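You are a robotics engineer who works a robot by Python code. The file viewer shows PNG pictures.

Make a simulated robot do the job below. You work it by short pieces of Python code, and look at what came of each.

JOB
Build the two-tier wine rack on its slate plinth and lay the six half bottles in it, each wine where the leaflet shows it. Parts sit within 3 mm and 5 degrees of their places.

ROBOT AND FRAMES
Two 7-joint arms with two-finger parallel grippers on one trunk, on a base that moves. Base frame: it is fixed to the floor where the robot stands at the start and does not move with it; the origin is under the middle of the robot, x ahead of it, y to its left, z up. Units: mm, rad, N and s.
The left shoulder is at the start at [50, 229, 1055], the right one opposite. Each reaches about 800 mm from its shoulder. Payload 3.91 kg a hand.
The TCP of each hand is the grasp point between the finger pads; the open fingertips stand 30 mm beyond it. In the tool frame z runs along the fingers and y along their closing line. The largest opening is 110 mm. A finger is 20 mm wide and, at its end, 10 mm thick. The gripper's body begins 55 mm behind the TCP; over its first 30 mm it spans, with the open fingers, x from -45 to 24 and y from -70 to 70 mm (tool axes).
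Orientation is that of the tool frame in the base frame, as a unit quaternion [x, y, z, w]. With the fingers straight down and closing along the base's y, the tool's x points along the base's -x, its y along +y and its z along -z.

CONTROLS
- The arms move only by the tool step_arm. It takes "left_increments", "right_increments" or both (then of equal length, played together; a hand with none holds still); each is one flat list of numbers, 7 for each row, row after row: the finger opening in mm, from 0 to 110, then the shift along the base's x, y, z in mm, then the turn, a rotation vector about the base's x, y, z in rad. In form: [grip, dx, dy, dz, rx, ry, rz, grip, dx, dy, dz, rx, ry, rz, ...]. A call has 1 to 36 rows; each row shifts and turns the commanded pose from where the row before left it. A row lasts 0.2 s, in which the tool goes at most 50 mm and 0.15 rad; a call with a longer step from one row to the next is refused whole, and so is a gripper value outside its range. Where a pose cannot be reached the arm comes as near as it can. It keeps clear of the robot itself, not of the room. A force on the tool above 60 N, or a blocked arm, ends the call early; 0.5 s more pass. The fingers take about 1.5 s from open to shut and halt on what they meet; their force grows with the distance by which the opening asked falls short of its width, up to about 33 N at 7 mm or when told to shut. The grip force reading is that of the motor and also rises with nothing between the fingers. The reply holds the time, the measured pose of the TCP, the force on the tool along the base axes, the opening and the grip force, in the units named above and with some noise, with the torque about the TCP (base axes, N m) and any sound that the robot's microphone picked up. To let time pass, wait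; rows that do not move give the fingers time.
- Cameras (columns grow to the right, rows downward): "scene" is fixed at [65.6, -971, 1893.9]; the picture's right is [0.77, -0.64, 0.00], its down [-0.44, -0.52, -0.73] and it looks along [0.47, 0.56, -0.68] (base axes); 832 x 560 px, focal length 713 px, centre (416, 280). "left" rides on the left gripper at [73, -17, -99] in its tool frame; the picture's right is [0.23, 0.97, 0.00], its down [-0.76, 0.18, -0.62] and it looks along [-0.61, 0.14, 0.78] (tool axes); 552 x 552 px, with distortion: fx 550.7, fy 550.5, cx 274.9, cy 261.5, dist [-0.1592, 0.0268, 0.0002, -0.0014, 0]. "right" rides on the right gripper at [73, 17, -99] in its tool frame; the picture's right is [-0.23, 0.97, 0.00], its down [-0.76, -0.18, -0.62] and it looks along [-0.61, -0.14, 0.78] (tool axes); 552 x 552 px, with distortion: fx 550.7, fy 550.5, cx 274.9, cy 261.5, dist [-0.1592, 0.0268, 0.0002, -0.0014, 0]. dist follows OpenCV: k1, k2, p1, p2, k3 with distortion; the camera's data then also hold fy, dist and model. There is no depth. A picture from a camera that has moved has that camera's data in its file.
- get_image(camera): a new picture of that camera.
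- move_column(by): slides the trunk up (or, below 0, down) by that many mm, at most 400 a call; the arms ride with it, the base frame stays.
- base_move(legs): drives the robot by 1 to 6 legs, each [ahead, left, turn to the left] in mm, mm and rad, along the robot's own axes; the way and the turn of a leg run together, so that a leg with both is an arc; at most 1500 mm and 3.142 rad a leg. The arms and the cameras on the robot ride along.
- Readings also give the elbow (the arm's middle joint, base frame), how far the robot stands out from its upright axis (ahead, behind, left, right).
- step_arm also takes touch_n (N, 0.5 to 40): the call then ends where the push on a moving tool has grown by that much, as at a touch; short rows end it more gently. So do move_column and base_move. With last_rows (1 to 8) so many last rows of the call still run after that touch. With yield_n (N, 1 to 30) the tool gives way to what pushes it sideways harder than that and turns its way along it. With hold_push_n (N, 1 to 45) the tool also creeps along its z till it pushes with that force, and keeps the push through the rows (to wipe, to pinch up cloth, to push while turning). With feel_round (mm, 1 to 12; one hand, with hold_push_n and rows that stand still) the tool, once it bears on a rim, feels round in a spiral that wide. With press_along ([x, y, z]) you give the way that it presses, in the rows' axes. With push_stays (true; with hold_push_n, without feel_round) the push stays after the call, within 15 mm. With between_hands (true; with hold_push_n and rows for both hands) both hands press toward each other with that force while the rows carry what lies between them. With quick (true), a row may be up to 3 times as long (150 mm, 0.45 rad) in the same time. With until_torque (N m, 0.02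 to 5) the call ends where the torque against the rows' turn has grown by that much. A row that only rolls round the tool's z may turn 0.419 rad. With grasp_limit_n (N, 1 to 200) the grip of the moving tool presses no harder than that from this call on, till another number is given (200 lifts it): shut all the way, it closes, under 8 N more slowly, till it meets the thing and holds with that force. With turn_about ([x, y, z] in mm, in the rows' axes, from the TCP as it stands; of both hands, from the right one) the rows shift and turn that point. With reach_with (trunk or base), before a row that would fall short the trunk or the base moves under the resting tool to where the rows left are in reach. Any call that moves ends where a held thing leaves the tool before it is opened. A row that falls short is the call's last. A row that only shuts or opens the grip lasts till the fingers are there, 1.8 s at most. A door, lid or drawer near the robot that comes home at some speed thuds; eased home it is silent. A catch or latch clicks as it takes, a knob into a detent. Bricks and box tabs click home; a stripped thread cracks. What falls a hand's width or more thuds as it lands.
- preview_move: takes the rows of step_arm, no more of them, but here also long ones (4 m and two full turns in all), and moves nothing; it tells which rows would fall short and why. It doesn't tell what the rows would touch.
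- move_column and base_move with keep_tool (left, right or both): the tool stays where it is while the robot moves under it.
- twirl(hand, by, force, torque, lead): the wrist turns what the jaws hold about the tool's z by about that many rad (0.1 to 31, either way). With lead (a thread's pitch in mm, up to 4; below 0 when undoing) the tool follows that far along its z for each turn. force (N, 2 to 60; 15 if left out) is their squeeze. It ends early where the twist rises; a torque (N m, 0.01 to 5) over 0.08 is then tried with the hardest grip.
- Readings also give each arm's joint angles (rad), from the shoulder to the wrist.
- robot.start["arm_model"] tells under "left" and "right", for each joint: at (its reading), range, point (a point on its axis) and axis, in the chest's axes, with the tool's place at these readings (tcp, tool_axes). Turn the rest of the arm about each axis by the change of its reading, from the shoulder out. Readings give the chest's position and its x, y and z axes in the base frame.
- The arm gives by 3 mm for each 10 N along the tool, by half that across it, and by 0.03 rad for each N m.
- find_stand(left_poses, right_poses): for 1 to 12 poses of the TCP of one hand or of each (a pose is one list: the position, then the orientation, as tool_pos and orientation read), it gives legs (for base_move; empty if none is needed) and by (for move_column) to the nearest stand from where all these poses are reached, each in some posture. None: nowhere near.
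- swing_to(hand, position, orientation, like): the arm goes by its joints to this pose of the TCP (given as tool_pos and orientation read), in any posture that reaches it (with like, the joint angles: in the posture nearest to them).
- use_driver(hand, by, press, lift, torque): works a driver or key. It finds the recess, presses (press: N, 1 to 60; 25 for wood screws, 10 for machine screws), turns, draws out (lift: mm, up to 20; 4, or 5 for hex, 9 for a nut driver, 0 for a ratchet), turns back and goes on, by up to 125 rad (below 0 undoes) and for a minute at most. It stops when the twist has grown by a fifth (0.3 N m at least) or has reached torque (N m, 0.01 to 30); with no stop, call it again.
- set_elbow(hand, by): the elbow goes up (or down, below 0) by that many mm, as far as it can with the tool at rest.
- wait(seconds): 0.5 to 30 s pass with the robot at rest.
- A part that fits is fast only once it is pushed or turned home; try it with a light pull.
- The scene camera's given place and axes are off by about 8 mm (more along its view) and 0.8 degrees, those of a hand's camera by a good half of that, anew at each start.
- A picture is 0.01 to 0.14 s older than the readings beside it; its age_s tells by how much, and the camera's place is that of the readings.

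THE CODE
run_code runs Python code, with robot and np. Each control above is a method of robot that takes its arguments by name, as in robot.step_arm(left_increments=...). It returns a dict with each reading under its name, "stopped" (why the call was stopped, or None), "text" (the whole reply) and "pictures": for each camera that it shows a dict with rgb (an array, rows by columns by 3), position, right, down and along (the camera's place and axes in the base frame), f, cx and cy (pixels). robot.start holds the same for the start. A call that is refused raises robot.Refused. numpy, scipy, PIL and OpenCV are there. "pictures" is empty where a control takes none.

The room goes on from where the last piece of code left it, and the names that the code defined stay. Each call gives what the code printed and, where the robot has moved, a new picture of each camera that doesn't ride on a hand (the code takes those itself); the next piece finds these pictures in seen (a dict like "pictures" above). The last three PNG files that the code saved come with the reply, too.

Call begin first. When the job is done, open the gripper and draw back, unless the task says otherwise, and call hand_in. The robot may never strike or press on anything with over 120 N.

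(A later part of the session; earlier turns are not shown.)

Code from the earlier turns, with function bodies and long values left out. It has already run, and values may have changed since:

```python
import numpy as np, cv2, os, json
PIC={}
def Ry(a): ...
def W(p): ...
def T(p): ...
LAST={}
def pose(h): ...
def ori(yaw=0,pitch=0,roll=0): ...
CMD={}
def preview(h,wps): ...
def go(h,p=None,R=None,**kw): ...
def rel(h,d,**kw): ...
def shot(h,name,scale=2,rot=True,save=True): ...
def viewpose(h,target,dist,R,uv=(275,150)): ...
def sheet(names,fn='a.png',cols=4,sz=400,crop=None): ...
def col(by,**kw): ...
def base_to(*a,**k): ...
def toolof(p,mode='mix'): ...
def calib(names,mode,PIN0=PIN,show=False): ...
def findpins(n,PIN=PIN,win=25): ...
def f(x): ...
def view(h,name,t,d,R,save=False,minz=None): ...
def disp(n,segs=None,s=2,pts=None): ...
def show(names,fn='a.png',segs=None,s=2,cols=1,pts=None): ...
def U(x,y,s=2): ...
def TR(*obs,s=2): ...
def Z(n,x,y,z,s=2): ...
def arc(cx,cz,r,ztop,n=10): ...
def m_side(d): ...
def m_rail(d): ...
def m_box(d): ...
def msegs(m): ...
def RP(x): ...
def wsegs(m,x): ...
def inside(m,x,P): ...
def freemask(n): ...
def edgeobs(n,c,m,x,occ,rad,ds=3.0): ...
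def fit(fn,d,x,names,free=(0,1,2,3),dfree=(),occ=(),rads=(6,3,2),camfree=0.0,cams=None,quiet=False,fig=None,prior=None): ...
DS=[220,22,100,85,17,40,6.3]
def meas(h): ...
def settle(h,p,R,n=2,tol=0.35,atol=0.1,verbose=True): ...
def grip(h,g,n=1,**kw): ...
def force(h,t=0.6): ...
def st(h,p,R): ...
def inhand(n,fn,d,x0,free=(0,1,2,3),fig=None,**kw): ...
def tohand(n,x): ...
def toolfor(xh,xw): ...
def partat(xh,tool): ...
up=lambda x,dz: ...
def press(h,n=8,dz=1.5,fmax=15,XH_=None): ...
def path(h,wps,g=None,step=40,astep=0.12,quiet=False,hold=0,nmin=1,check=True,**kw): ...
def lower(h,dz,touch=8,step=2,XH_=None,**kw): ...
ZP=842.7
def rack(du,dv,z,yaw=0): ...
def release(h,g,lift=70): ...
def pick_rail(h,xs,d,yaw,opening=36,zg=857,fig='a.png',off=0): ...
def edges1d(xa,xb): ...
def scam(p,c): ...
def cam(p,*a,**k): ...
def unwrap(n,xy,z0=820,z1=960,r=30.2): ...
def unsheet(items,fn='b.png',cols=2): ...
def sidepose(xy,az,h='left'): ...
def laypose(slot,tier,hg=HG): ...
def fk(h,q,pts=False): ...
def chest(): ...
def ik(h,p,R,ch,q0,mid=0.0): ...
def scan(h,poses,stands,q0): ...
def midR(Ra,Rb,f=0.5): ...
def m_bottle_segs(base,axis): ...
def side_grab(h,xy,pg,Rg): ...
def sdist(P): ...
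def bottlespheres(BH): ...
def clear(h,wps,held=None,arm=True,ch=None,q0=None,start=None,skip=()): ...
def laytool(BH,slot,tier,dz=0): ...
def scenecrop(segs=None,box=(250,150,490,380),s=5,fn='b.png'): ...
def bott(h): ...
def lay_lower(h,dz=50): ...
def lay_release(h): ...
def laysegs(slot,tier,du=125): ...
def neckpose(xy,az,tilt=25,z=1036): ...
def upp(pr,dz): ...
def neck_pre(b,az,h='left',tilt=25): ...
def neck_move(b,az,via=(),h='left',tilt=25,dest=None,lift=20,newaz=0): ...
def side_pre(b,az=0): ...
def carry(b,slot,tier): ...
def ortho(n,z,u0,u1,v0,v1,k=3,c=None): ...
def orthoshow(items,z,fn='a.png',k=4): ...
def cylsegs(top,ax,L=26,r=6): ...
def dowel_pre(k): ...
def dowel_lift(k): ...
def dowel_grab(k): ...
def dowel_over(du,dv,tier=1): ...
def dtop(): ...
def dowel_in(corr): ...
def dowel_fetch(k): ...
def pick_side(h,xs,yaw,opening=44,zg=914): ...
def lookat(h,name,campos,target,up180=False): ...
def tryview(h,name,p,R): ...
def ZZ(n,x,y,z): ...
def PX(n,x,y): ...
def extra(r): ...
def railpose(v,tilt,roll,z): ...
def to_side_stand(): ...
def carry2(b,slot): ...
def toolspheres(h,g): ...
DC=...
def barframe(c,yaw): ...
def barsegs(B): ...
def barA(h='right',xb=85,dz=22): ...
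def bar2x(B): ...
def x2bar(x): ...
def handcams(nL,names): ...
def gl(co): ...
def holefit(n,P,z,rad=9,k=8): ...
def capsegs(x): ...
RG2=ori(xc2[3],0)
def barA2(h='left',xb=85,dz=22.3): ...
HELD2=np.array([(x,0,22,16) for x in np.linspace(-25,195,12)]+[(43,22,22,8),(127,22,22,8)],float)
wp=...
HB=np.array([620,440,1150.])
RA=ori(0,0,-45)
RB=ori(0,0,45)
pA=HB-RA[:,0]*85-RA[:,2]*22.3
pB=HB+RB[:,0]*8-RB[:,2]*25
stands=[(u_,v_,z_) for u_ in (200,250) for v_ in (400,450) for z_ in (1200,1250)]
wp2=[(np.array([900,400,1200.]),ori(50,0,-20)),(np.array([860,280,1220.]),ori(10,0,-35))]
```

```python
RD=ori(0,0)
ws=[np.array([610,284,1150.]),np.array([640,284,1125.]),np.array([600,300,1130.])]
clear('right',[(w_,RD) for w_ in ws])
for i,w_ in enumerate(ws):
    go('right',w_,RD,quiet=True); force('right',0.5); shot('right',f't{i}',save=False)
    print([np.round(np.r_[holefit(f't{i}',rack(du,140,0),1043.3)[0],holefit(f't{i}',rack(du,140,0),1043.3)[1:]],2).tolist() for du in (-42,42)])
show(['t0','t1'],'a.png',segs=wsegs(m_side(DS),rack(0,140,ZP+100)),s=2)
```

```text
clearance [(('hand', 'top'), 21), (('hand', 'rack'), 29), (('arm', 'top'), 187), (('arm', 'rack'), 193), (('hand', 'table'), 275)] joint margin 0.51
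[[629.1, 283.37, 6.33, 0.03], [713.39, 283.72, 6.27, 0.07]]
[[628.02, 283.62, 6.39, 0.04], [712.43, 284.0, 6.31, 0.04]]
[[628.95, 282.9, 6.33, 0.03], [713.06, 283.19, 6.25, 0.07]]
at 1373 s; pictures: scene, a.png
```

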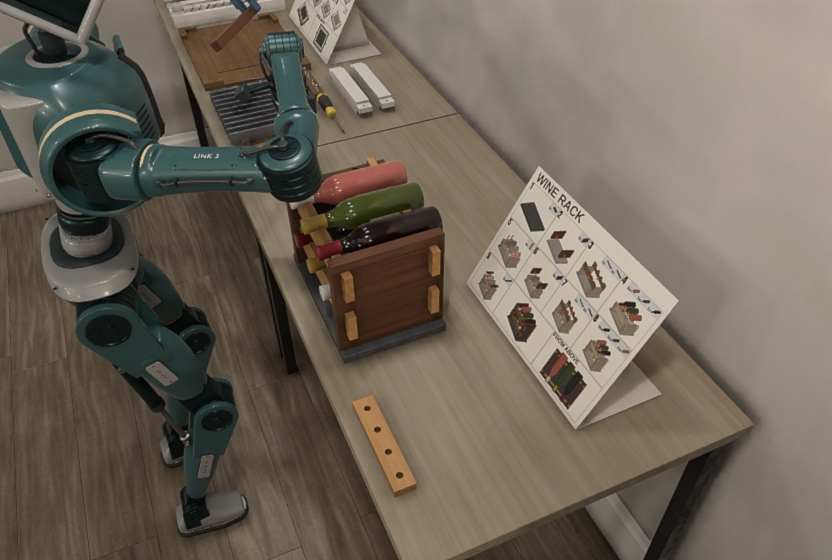

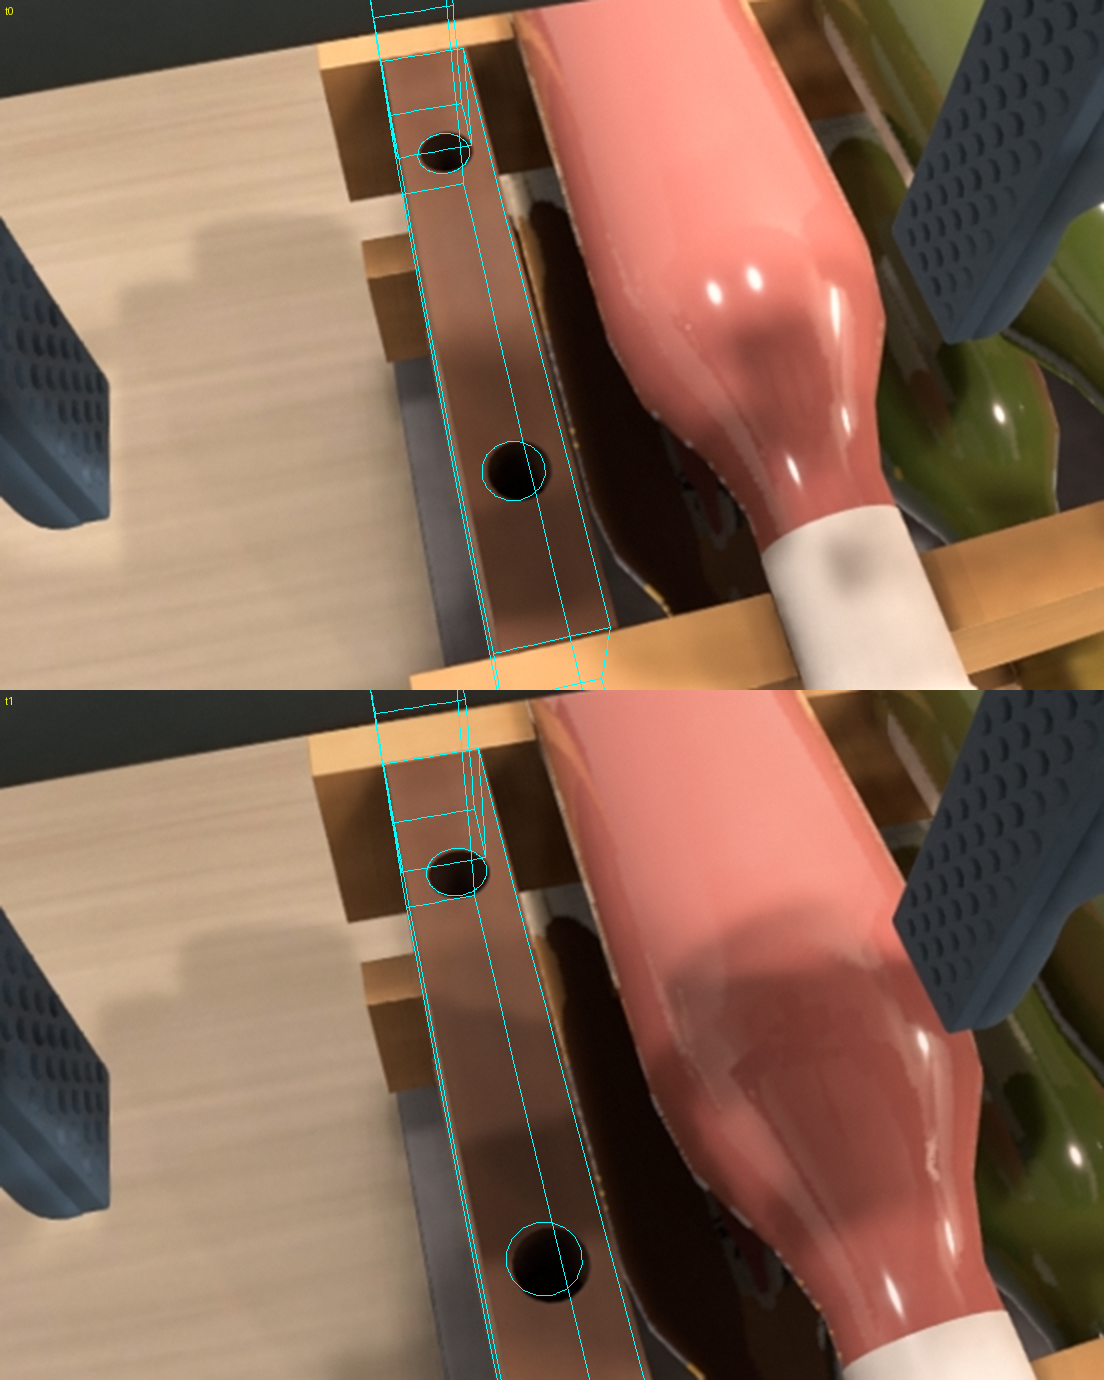

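```python
wpR=[(np.array([605,300,1200.]),ori(0,0,15)),(pB-RB[:,2]*130,RB)]
clear('right',wpR); path('right',wpR,g=56)
wpL=[(np.array([700,620,1190.]),ori(15,0,-45)),(pA,RA)]
clear('left',wpL,HELD2); path('left',wpL)
force('left',0.5)
BA=barA2(xb=85.8,dz=22.3)
shot('right','h2a',save=False); shot('left','h2b',save=False)
show(['h2a','h2b'],'a.png',segs=barsegs(BA),s=1.7)
```

```text
clearance [(('hand', 'top'), 53), (('hand', 'rack'), 61), (('arm', 'rack'), 176), (('arm', 'top'), 180), (('hand', 'table'), 307)] joint margin 0.56
right p=[ 612.36  329.6  1260.  ] z=[-0.004, 0.707, -0.707] y=[0.001, 0.708, 0.707] F=[ 0.16  1.29 -0.7 ] open=55.9 gf=0.2 stop=None
   err [ 0.36 -0.8   0.4 ] [-0.03  0.23  0.11]
clearance [(('held', 'rack'), 137), (('hand', 'rack'), 142), (('held', 'top'), 179), (('hand', 'top'), 181), (('held', 'table'), 306)] joint margin 0.69
left p=[ 704.5   455.22 1164.4 ] z=[-0.002, -0.71, -0.704] y=[-0.003, 0.704, -0.71] F=[-0.29 -0.81 -0.5 ] open=21.0 gf=32.9 stop=None
   err [-0.5  -0.55 -1.37] [-0.24  0.2   0.06]
at 1378 s; pictures: scene, a.png
```

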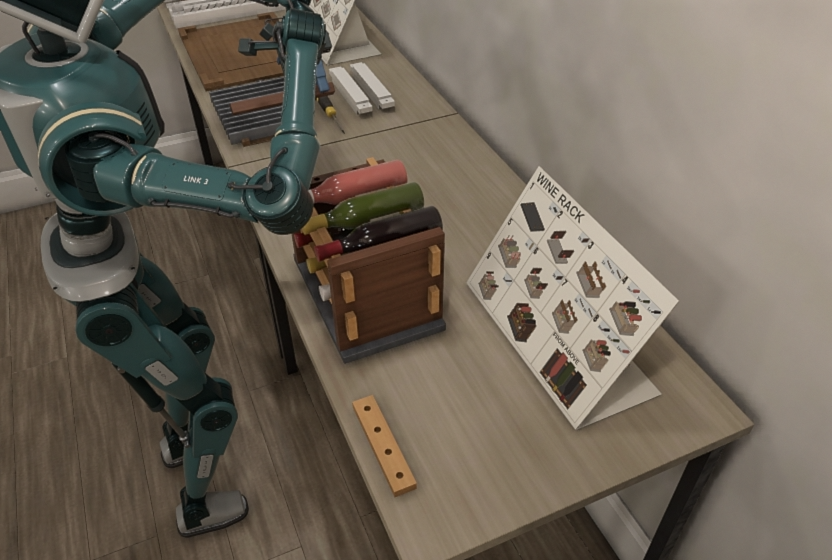

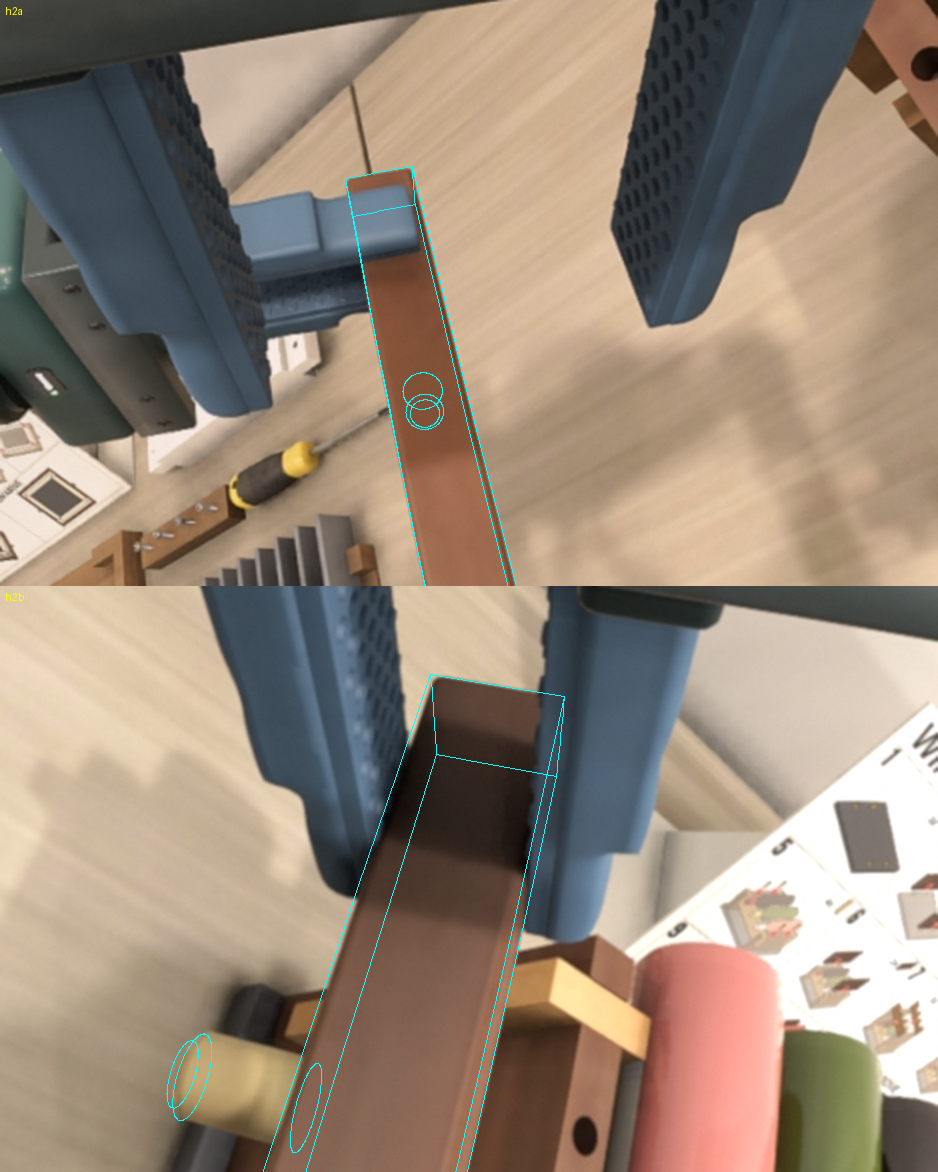

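```python
c,Rb=BA
RB2=np.stack([-Rb[:,0],Rb[:,1],-Rb[:,2]],1); print(RB2.round(3),np.linalg.det(RB2))
pB2=c+RB2[:,0]*6-RB2[:,2]*25
print(preview('right',[(pB2,RB2)])['text'])
go('right',pB2-RB2[:,2]*55,RB2,quiet=True)
r=go('right',pB2,RB2,step=8,touch_n=5,check=False)
assert not r['stopped']
settle('right',pB2,RB2,2)
shot('right','h2c',save=False); shot('left','h2d',save=False)
BA=barA2(xb=85.8,dz=22.3)
print(tohand('h2c',bar2x(BA)))
print(inhand('h2c',m_box,DC,[6,0,-35.6,0,0,0],free=(1,3)))
show(['h2c','h2d'],'a.png',segs=barsegs(BA),s=1.7)
```

```text
[[-1.    0.   -0.  ]
 [ 0.    0.71  0.7 ]
 [ 0.    0.7  -0.71]] 0.9999999999999992
every row is in reach
right p=[ 610.51  422.26 1167.1 ] z=[-0.006, 0.705, -0.709] y=[0.002, 0.71, 0.705] F=[ 0.45 -0.5   0.2 ] open=55.9 gf=0.0 stop=None
   err [-1.39  0.05 -0.33] [0.05 0.14 0.2 ]
settled right [ 613.15  421.43 1167.26] err [ 1.24 -0.78 -0.17] [ 0.06  0.05 -0.25]
[  4.77   0.67 -36.07   0.21   0.15  -0.05]
pose [  6.     1.26 -35.6    0.18   0.     0.  ] dims  n 75 med px 0.42 off 
[  6.     1.26 -35.6    0.18   0.     0.  ]
at 1382 s; pictures: scene, a.png
```

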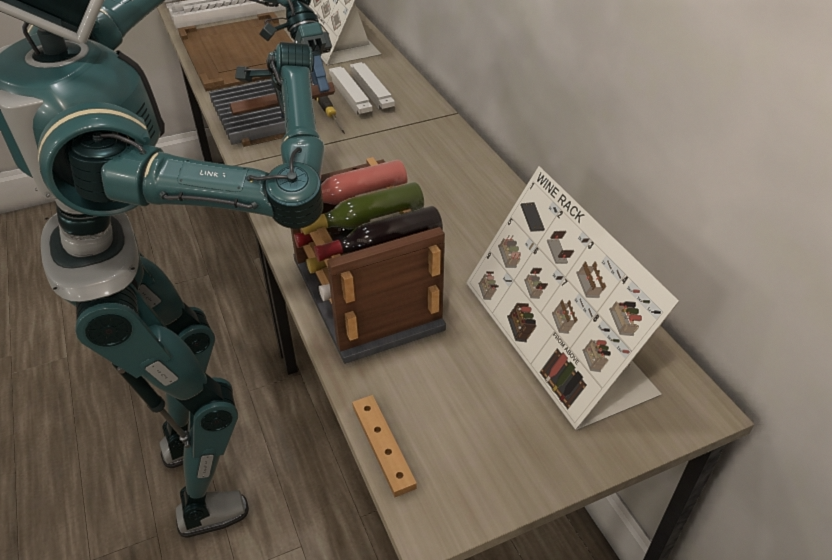

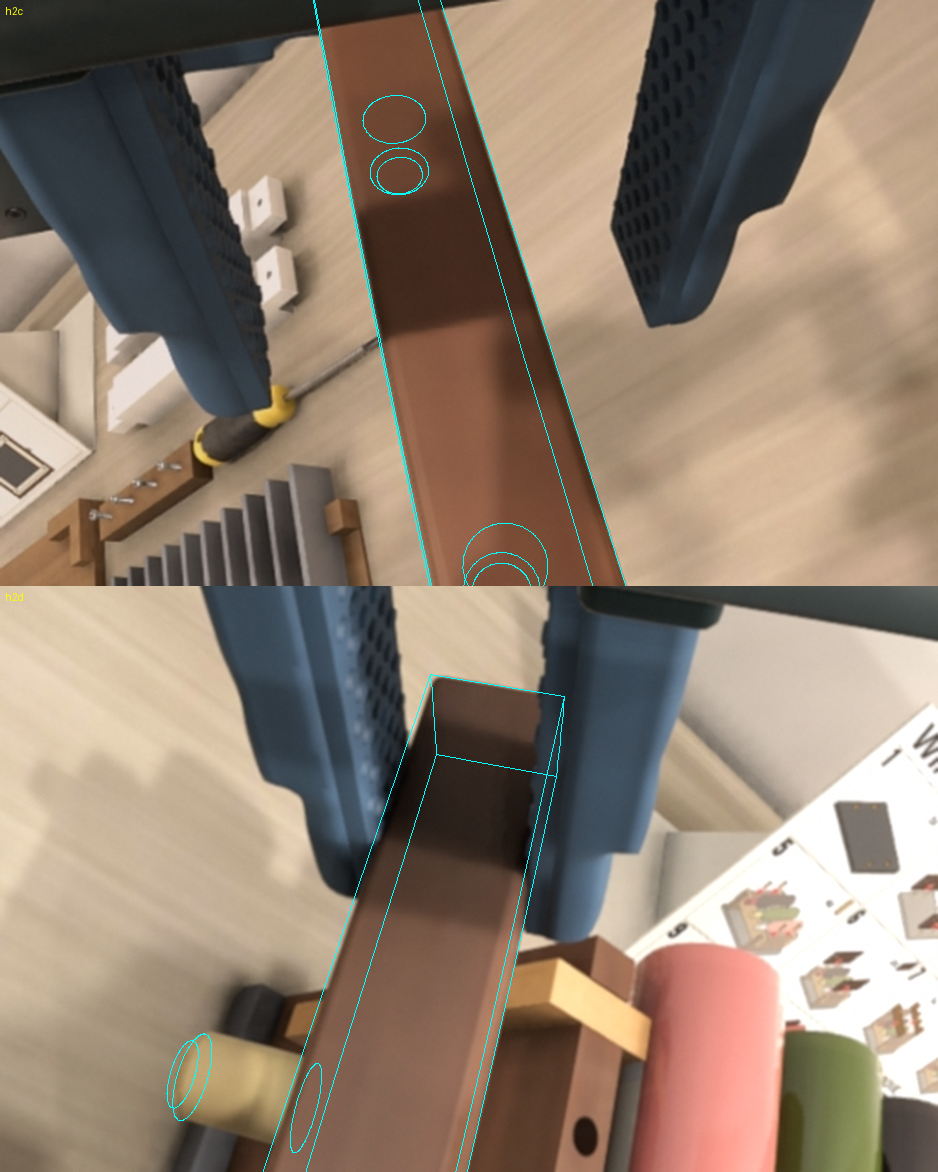

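```python
rel('right',RB2[:,1]*0.8,quiet=True)
grip('right',0,grasp_limit_n=200)
print(force('left'),force('right'))
assert 18<LAST['right_opening']<24
BA=barA2(xb=85.8,dz=22.3); shot('right','h2e',save=False); XH0=tohand('h2e',bar2x(BA)); print('from handover',XH0)
grip('left',56)
r=rel('left',-RA[:,2]*70,step=15,touch_n=6)
assert not r['stopped']
R2=RA@Ry(np.radians(10))
p2=viewpose('left',BA[0]+[20,0,0],270,R2,uv=(275,170)); print(p2, CMD['left'][0])
rel('left',-RA[:,2]*50,quiet=True)
go('left',p2,R2,quiet=True,g=100); force('left',0.5); shot('left','h2f',save=False); shot('right','h2g',save=False)
show(['h2f','h2g'],'a.png',segs=barsegs(BA),s=2)
```

```text
right p=[ 613.3   421.59 1167.4 ] z=[0.002, 0.704, -0.71] y=[0.005, 0.71, 0.704] F=[-0.12  0.07  0.  ] open=21.1 gf=33.3 stop=None
(array([-0.13, -0.43, -0.92]), array([ 0.03, -0.06,  0.  ])) (array([-0.24,  0.29,  0.48]), array([0.01, 0.01, 0.02]))
from handover [  4.63   0.15 -36.14   0.25   0.27  -0.02]
left p=[ 704.52  455.54 1164.6 ] z=[0.0, -0.71, -0.704] y=[-0.002, 0.704, -0.71] F=[ 0.15 -0.17 -0.7 ] open=55.7 gf=0.1 stop=None
left p=[ 703.88  505.84 1213.8 ] z=[0.0, -0.71, -0.704] y=[-0.002, 0.704, -0.71] F=[-0.33 -0.3   0.2 ] open=55.7 gf=0.1 stop=None
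   err [-1.12  0.58 -1.47] [-0.23  0.1   0.1 ]
[ 607.51  532.71 1260.35] [ 705.    505.27 1215.27]
at 1391 s; pictures: scene, a.png
```

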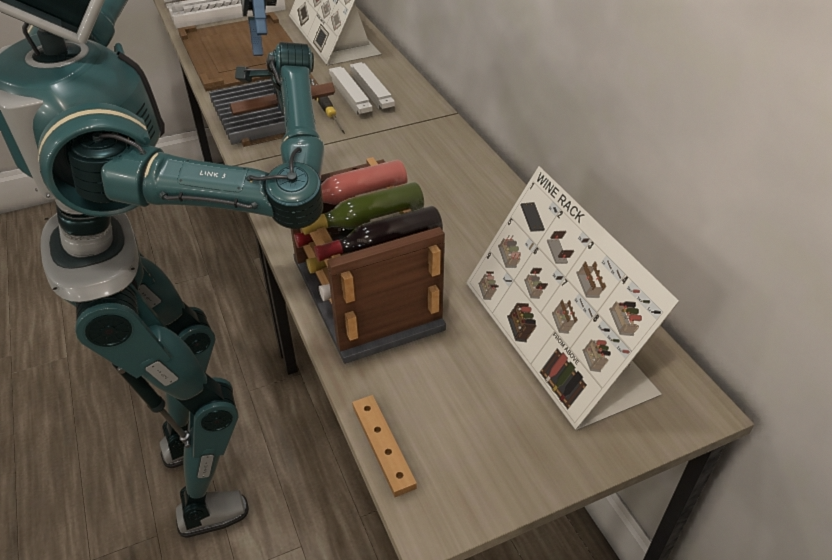

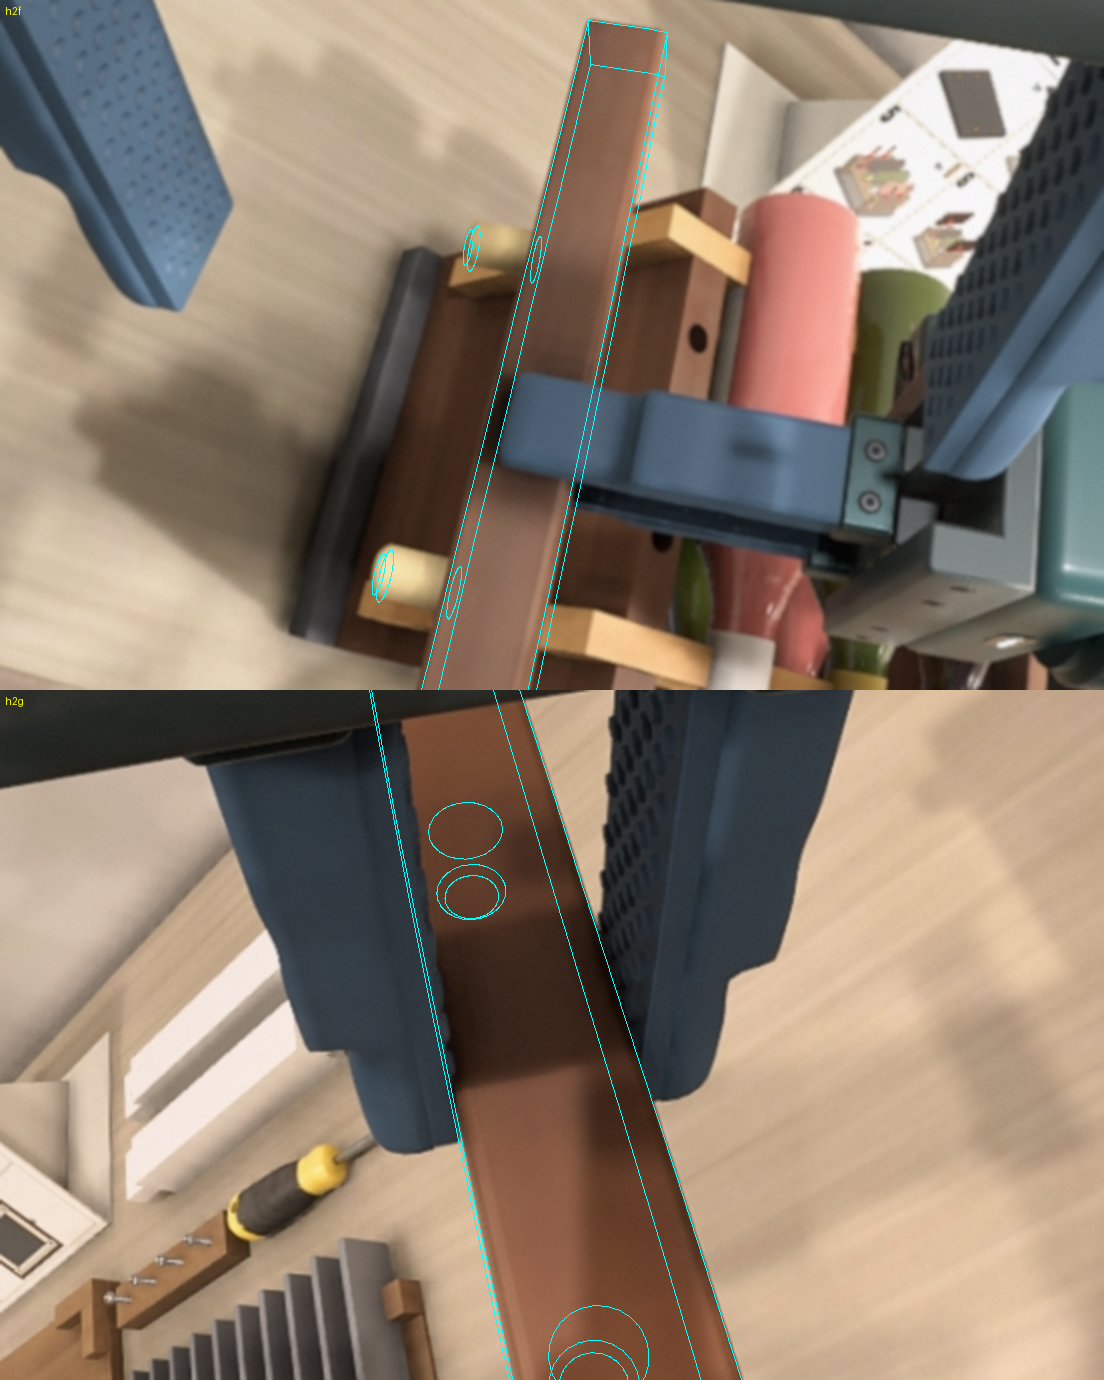

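```python
xa,_=fit(m_box,DC,XH0,['h2f'],free=(0,2,4),cams=handcams('h2g',['h2f']))
xb_=inhand('h2g',m_box,DC,XH0,free=(1,3))
XH=np.array([(xa[0]+XH0[0])/2,xb_[1],(xa[2]+XH0[2])/2-0.4,xb_[3],(xa[4]+XH0[4])/2,0]); print('XH',XH)
xT=np.array([670.6,283.5,1043.2,0.23,0,0])
pT,RTg=toolfor(XH,xT); print(pT)
path('left',[(np.array([640,640,1230.]),ori(0,0,-55))],quiet=True,g=110)
HELDR=np.array([(x-5,0,25,16) for x in np.linspace(-110,110,12)]+[(-47,0,48,8),(37,0,48,8)],float)
wpR=[(np.array([640,360,1180.]),ori(0,0,15)),(pT+[0,0,85],RTg)]
clear('right',wpR,HELDR)
path('right',wpR,quiet=True)
go('right',pT+[0,0,24],RTg,step=15,quiet=True); settle('right',pT+[0,0,24],RTg,2)
Rw3=ori(0,0,-70)@Ry(np.radians(30))
pv=viewpose('left',[671,284,1045],260,Rw3,uv=(250,160)); print(pv)
clear('left',[(pv+[0,100,20],Rw3),(pv,Rw3)])
path('left',[(pv+[0,100,20],Rw3),(pv,Rw3)],quiet=True); force('left',0.5); shot('left','w5',save=False)
xn=partat(XH,meas('right')); print(xn)
show(['w5'],'a.png',segs=np.r_[capsegs(xn),wsegs(m_side(DS),up(xT,-100))],s=3)
show(['w5'],'b.png',s=3)
```

```text
pose [  6.43   0.15 -36.93   0.25   0.29  -0.02] dims  n 147 med px 0.25 off 
pose [  4.63   0.08 -36.14  -0.71   0.27  -0.02] dims  n 48 med px 0.49 off 
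XH [  5.53   0.08 -36.94  -0.71   0.28   0.  ]
[ 664.9   283.33 1080.11]
clearance [(('held', 'top'), 40), (('held', 'rack'), 42), (('hand', 'top'), 61), (('hand', 'rack'), 69), (('arm', 'top'), 208)] joint margin 0.47
settled right [ 665.49  282.93 1103.48] err [ 0.6  -0.4  -0.63] [ 0.28 -0.22 -0.22]
[ 693.67  413.1  1091.17]
clearance [(('hand', 'rack'), 89), (('hand', 'top'), 124), (('hand', 'table'), 198), (('arm', 'rack'), 213), (('arm', 'table'), 234)] joint margin 0.15
[ 671.4   283.43 1066.5     0.09   -0.22    0.27]
at 1399 s; pictures: scene, a.png, b.png
```

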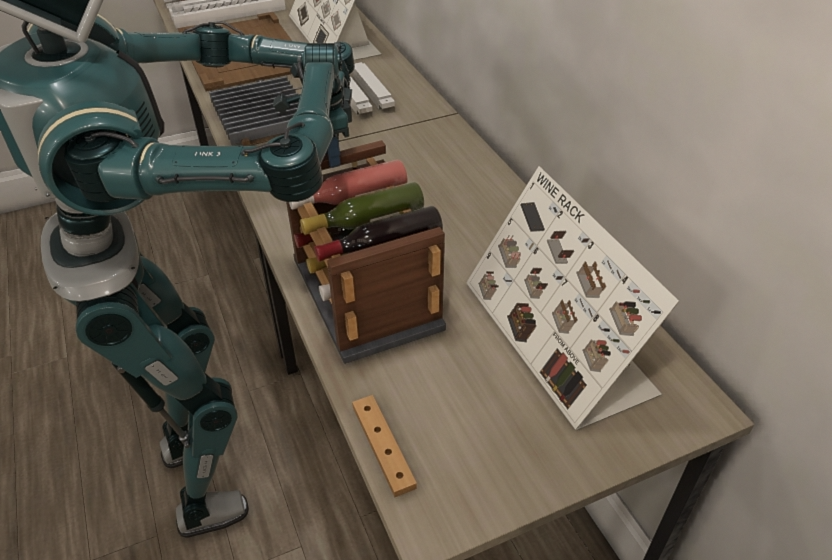

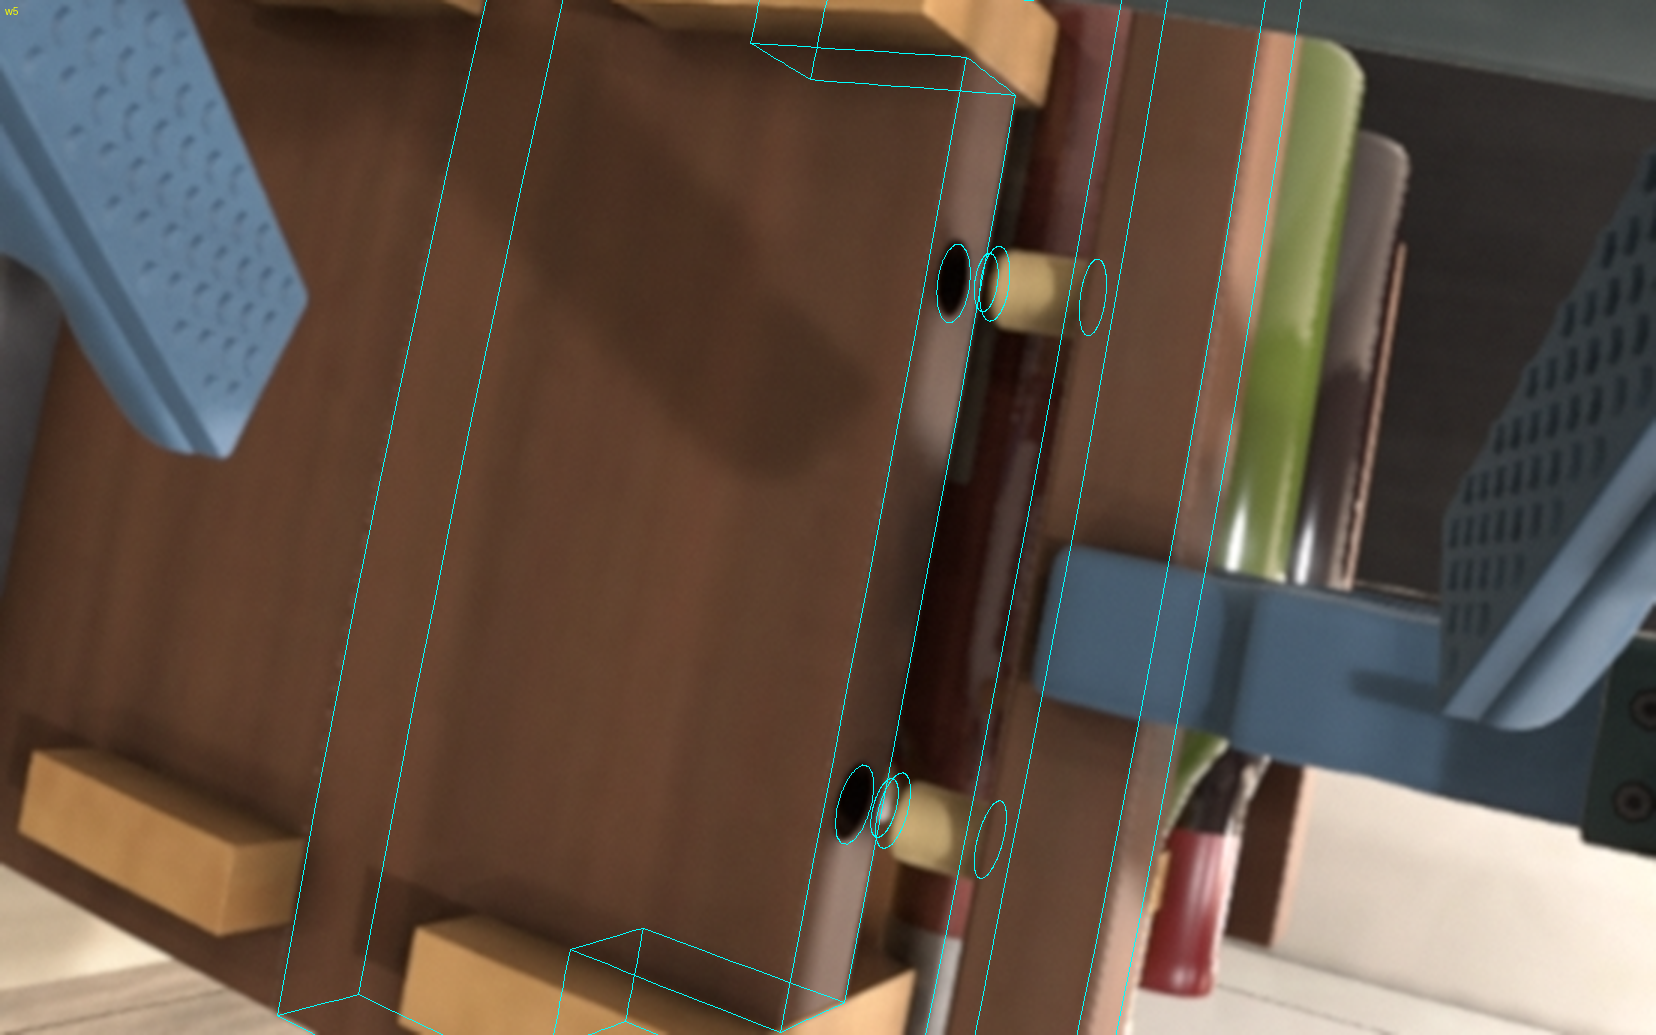

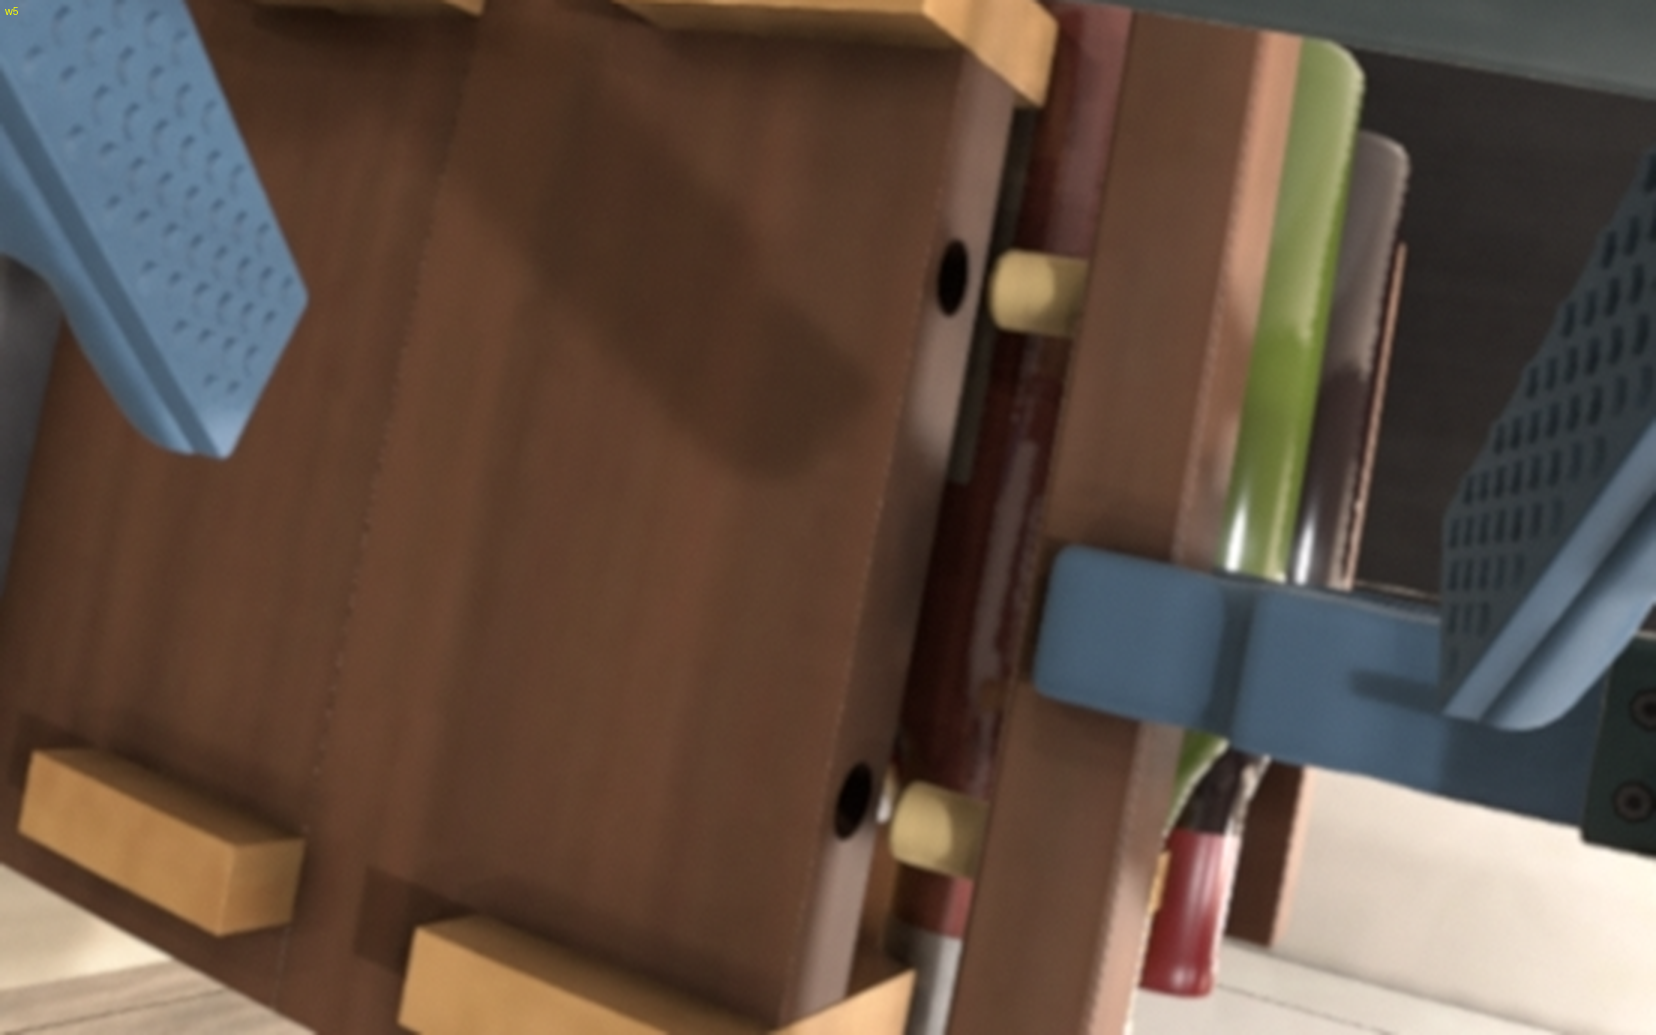

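```python
def onv(n,x,y,v,s=3):
    a=Z(n,x,y,1043,s); c_=cam(n)['position']; return c_+(a-c_)*(v-c_[1])/(a[1]-c_[1])
P_=[onv('w5',x_,y_,283.5) for x_,y_ in ((1042,293),(953,277),(940,831),(854,800))]
print(np.round(P_,1)); print('peg-hole u',P_[0][0]-P_[1][0],P_[2][0]-P_[3][0])
shot('right','w5R',save=False)
for y0 in (0.2,-0.7):
    inhand('w5R',m_box,DC,[5.5,0.1,-36.5,y0,0.28,0],free=(1,3))
xq=np.array([5.5,0.1,-36.5,0.2,0.28,0])
show(['w5R'],'a.png',segs=np.r_[wsegs(m_box(DC),partat(xq,toolof(PIC['w5R']))),wsegs(m_side(DS),up(xT,-100))],s=3)
```

```text
[[ 713.   283.5 1058.2]
 [ 713.7  283.5 1042.7]
 [ 628.5  283.5 1058.1]
 [ 629.3  283.5 1042.9]]
peg-hole u -0.636046131871808 -0.7933342537769477
pose [  5.5   -0.07 -36.5   -1.2    0.28   0.  ] dims  n 41 med px 0.63 off 
pose [  5.5   -0.08 -36.5   -1.19   0.28   0.  ] dims  n 42 med px 0.67 off
at 1399 s; pictures: a.png
```

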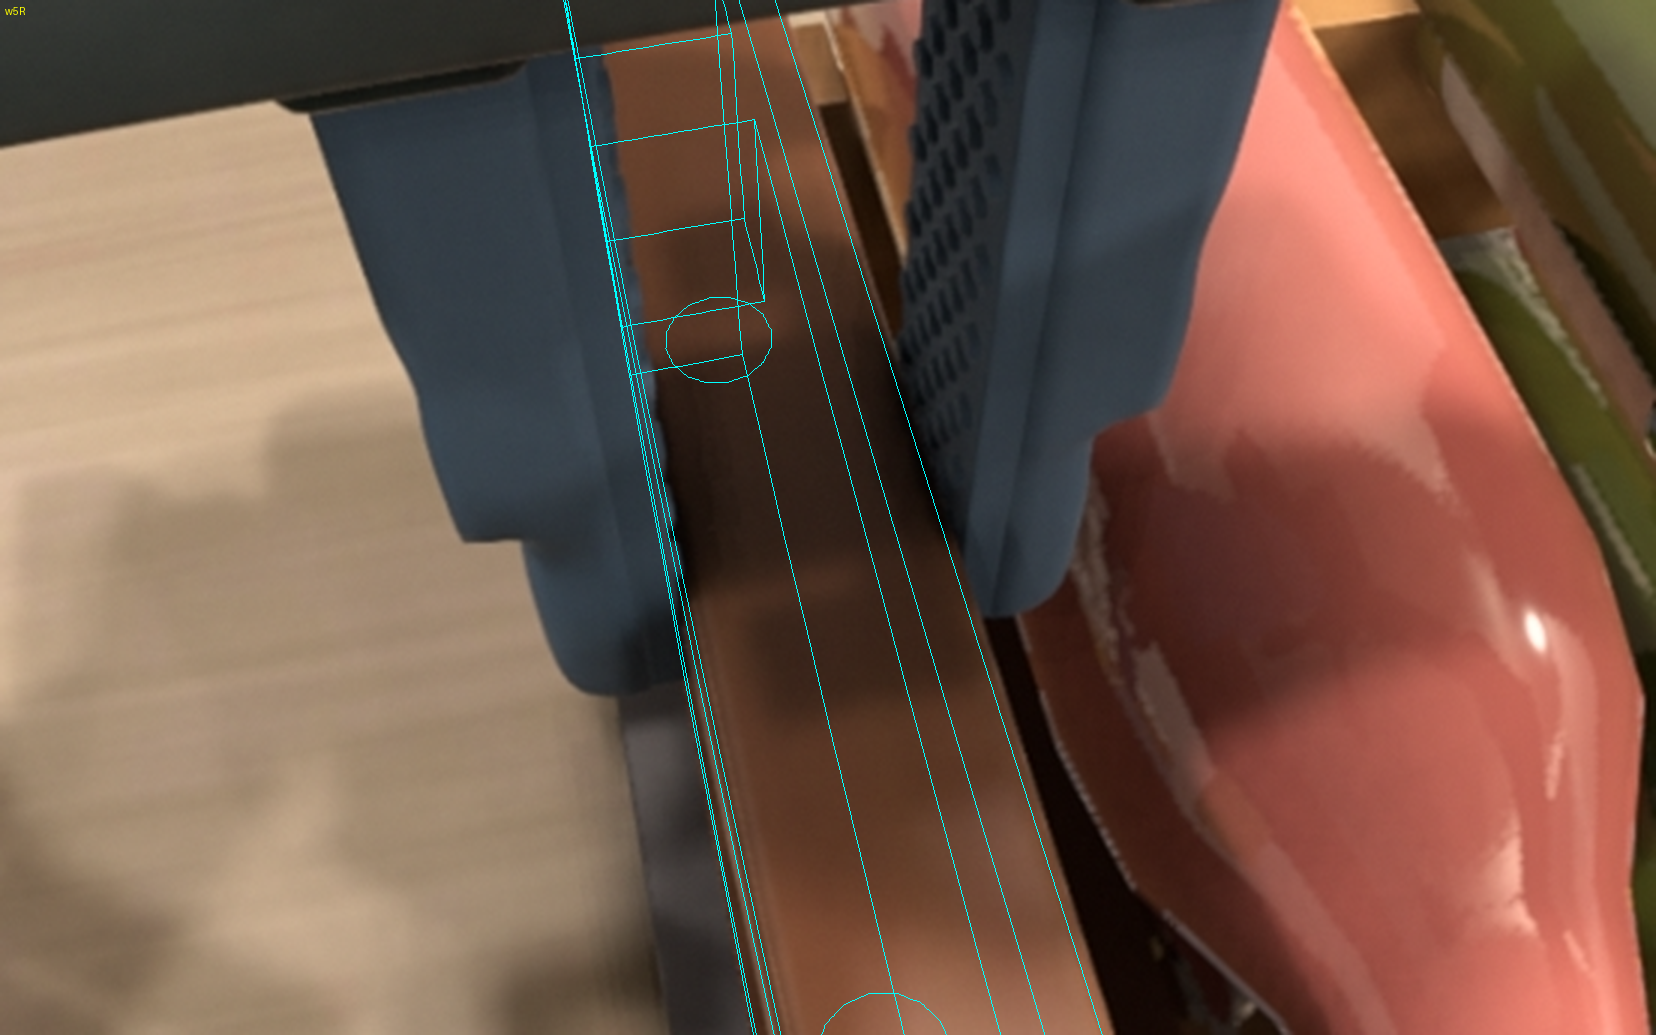

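```python
XH=np.array([4.1,-0.2,-36.3,0.2,0.28,0])
pT,RTg=toolfor(XH,xT)
go('right',pT+[0,0,24],RTg,quiet=True); settle('right',pT+[0,0,24],RTg,2)
print(partat(XH,meas('right')))
lower('right',14,touch=7,step=2)
shot('left','w6',save=False)
show(['w6'],'a.png',s=2.5)
```

```text
settled right [ 666.    283.36 1103.  ] err [-0.32 -0.34 -0.48] [ 0.07  0.05 -0.1 ]
[ 670.24  283.2  1066.72    0.13    0.05    0.07]
stop: none F [-1.25 -0.35  0.2 ] M [-0.02  0.03  0.01] part [ 670.56  282.87 1053.53    0.14   -0.04    0.06]
at 1403 s; pictures: scene, a.png
```

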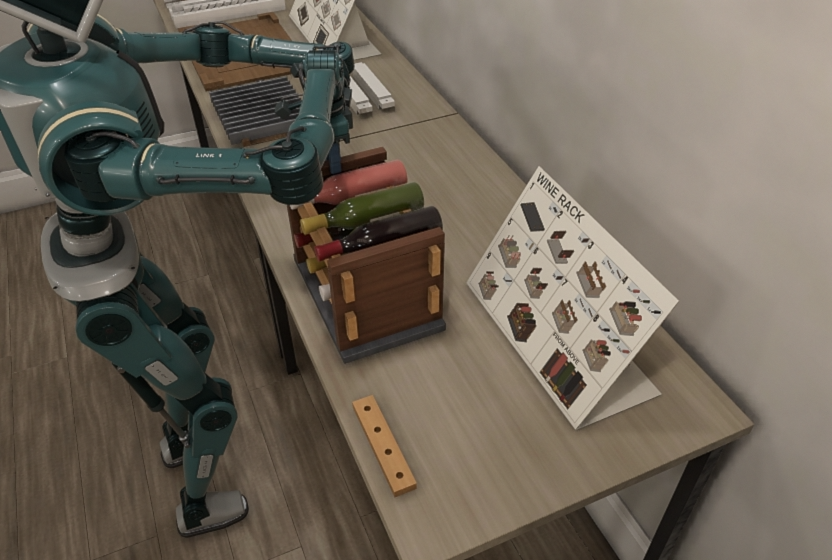

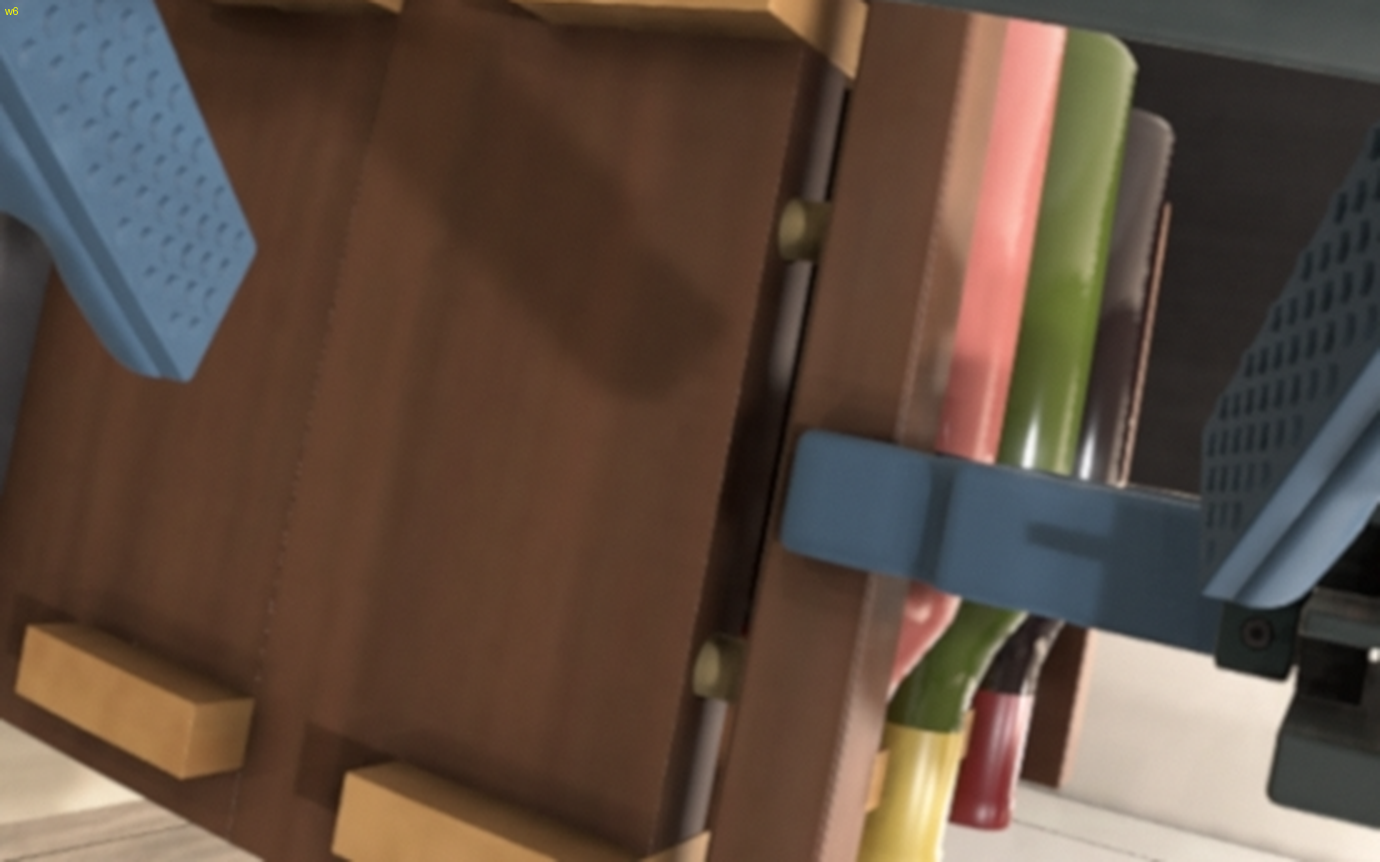

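```python
lower('right',13,touch=7,step=2)
press('right',n=6,dz=1.5,fmax=12)
shot('left','w7',save=False)
show(['w7'],'a.png',s=2.5)
```

```text
stop: none F [ 0.3  -0.33  6.8 ] M [-0.05  0.26  0.03] part [ 670.84  283.85 1043.2     0.17    0.06    0.08]
cmd z 1075.5 F [-0.5  -0.56  8.64] M [-0.08  0.14  0.01] part [ 670.83  283.86 1043.21    0.17    0.06    0.06]
cmd z 1074.0 F [-0.48 -0.88 12.53] M [-0.11  0.21  0.06] part [ 670.83  283.87 1043.23    0.18    0.04    0.07]
at 1406 s; pictures: scene, a.png
```

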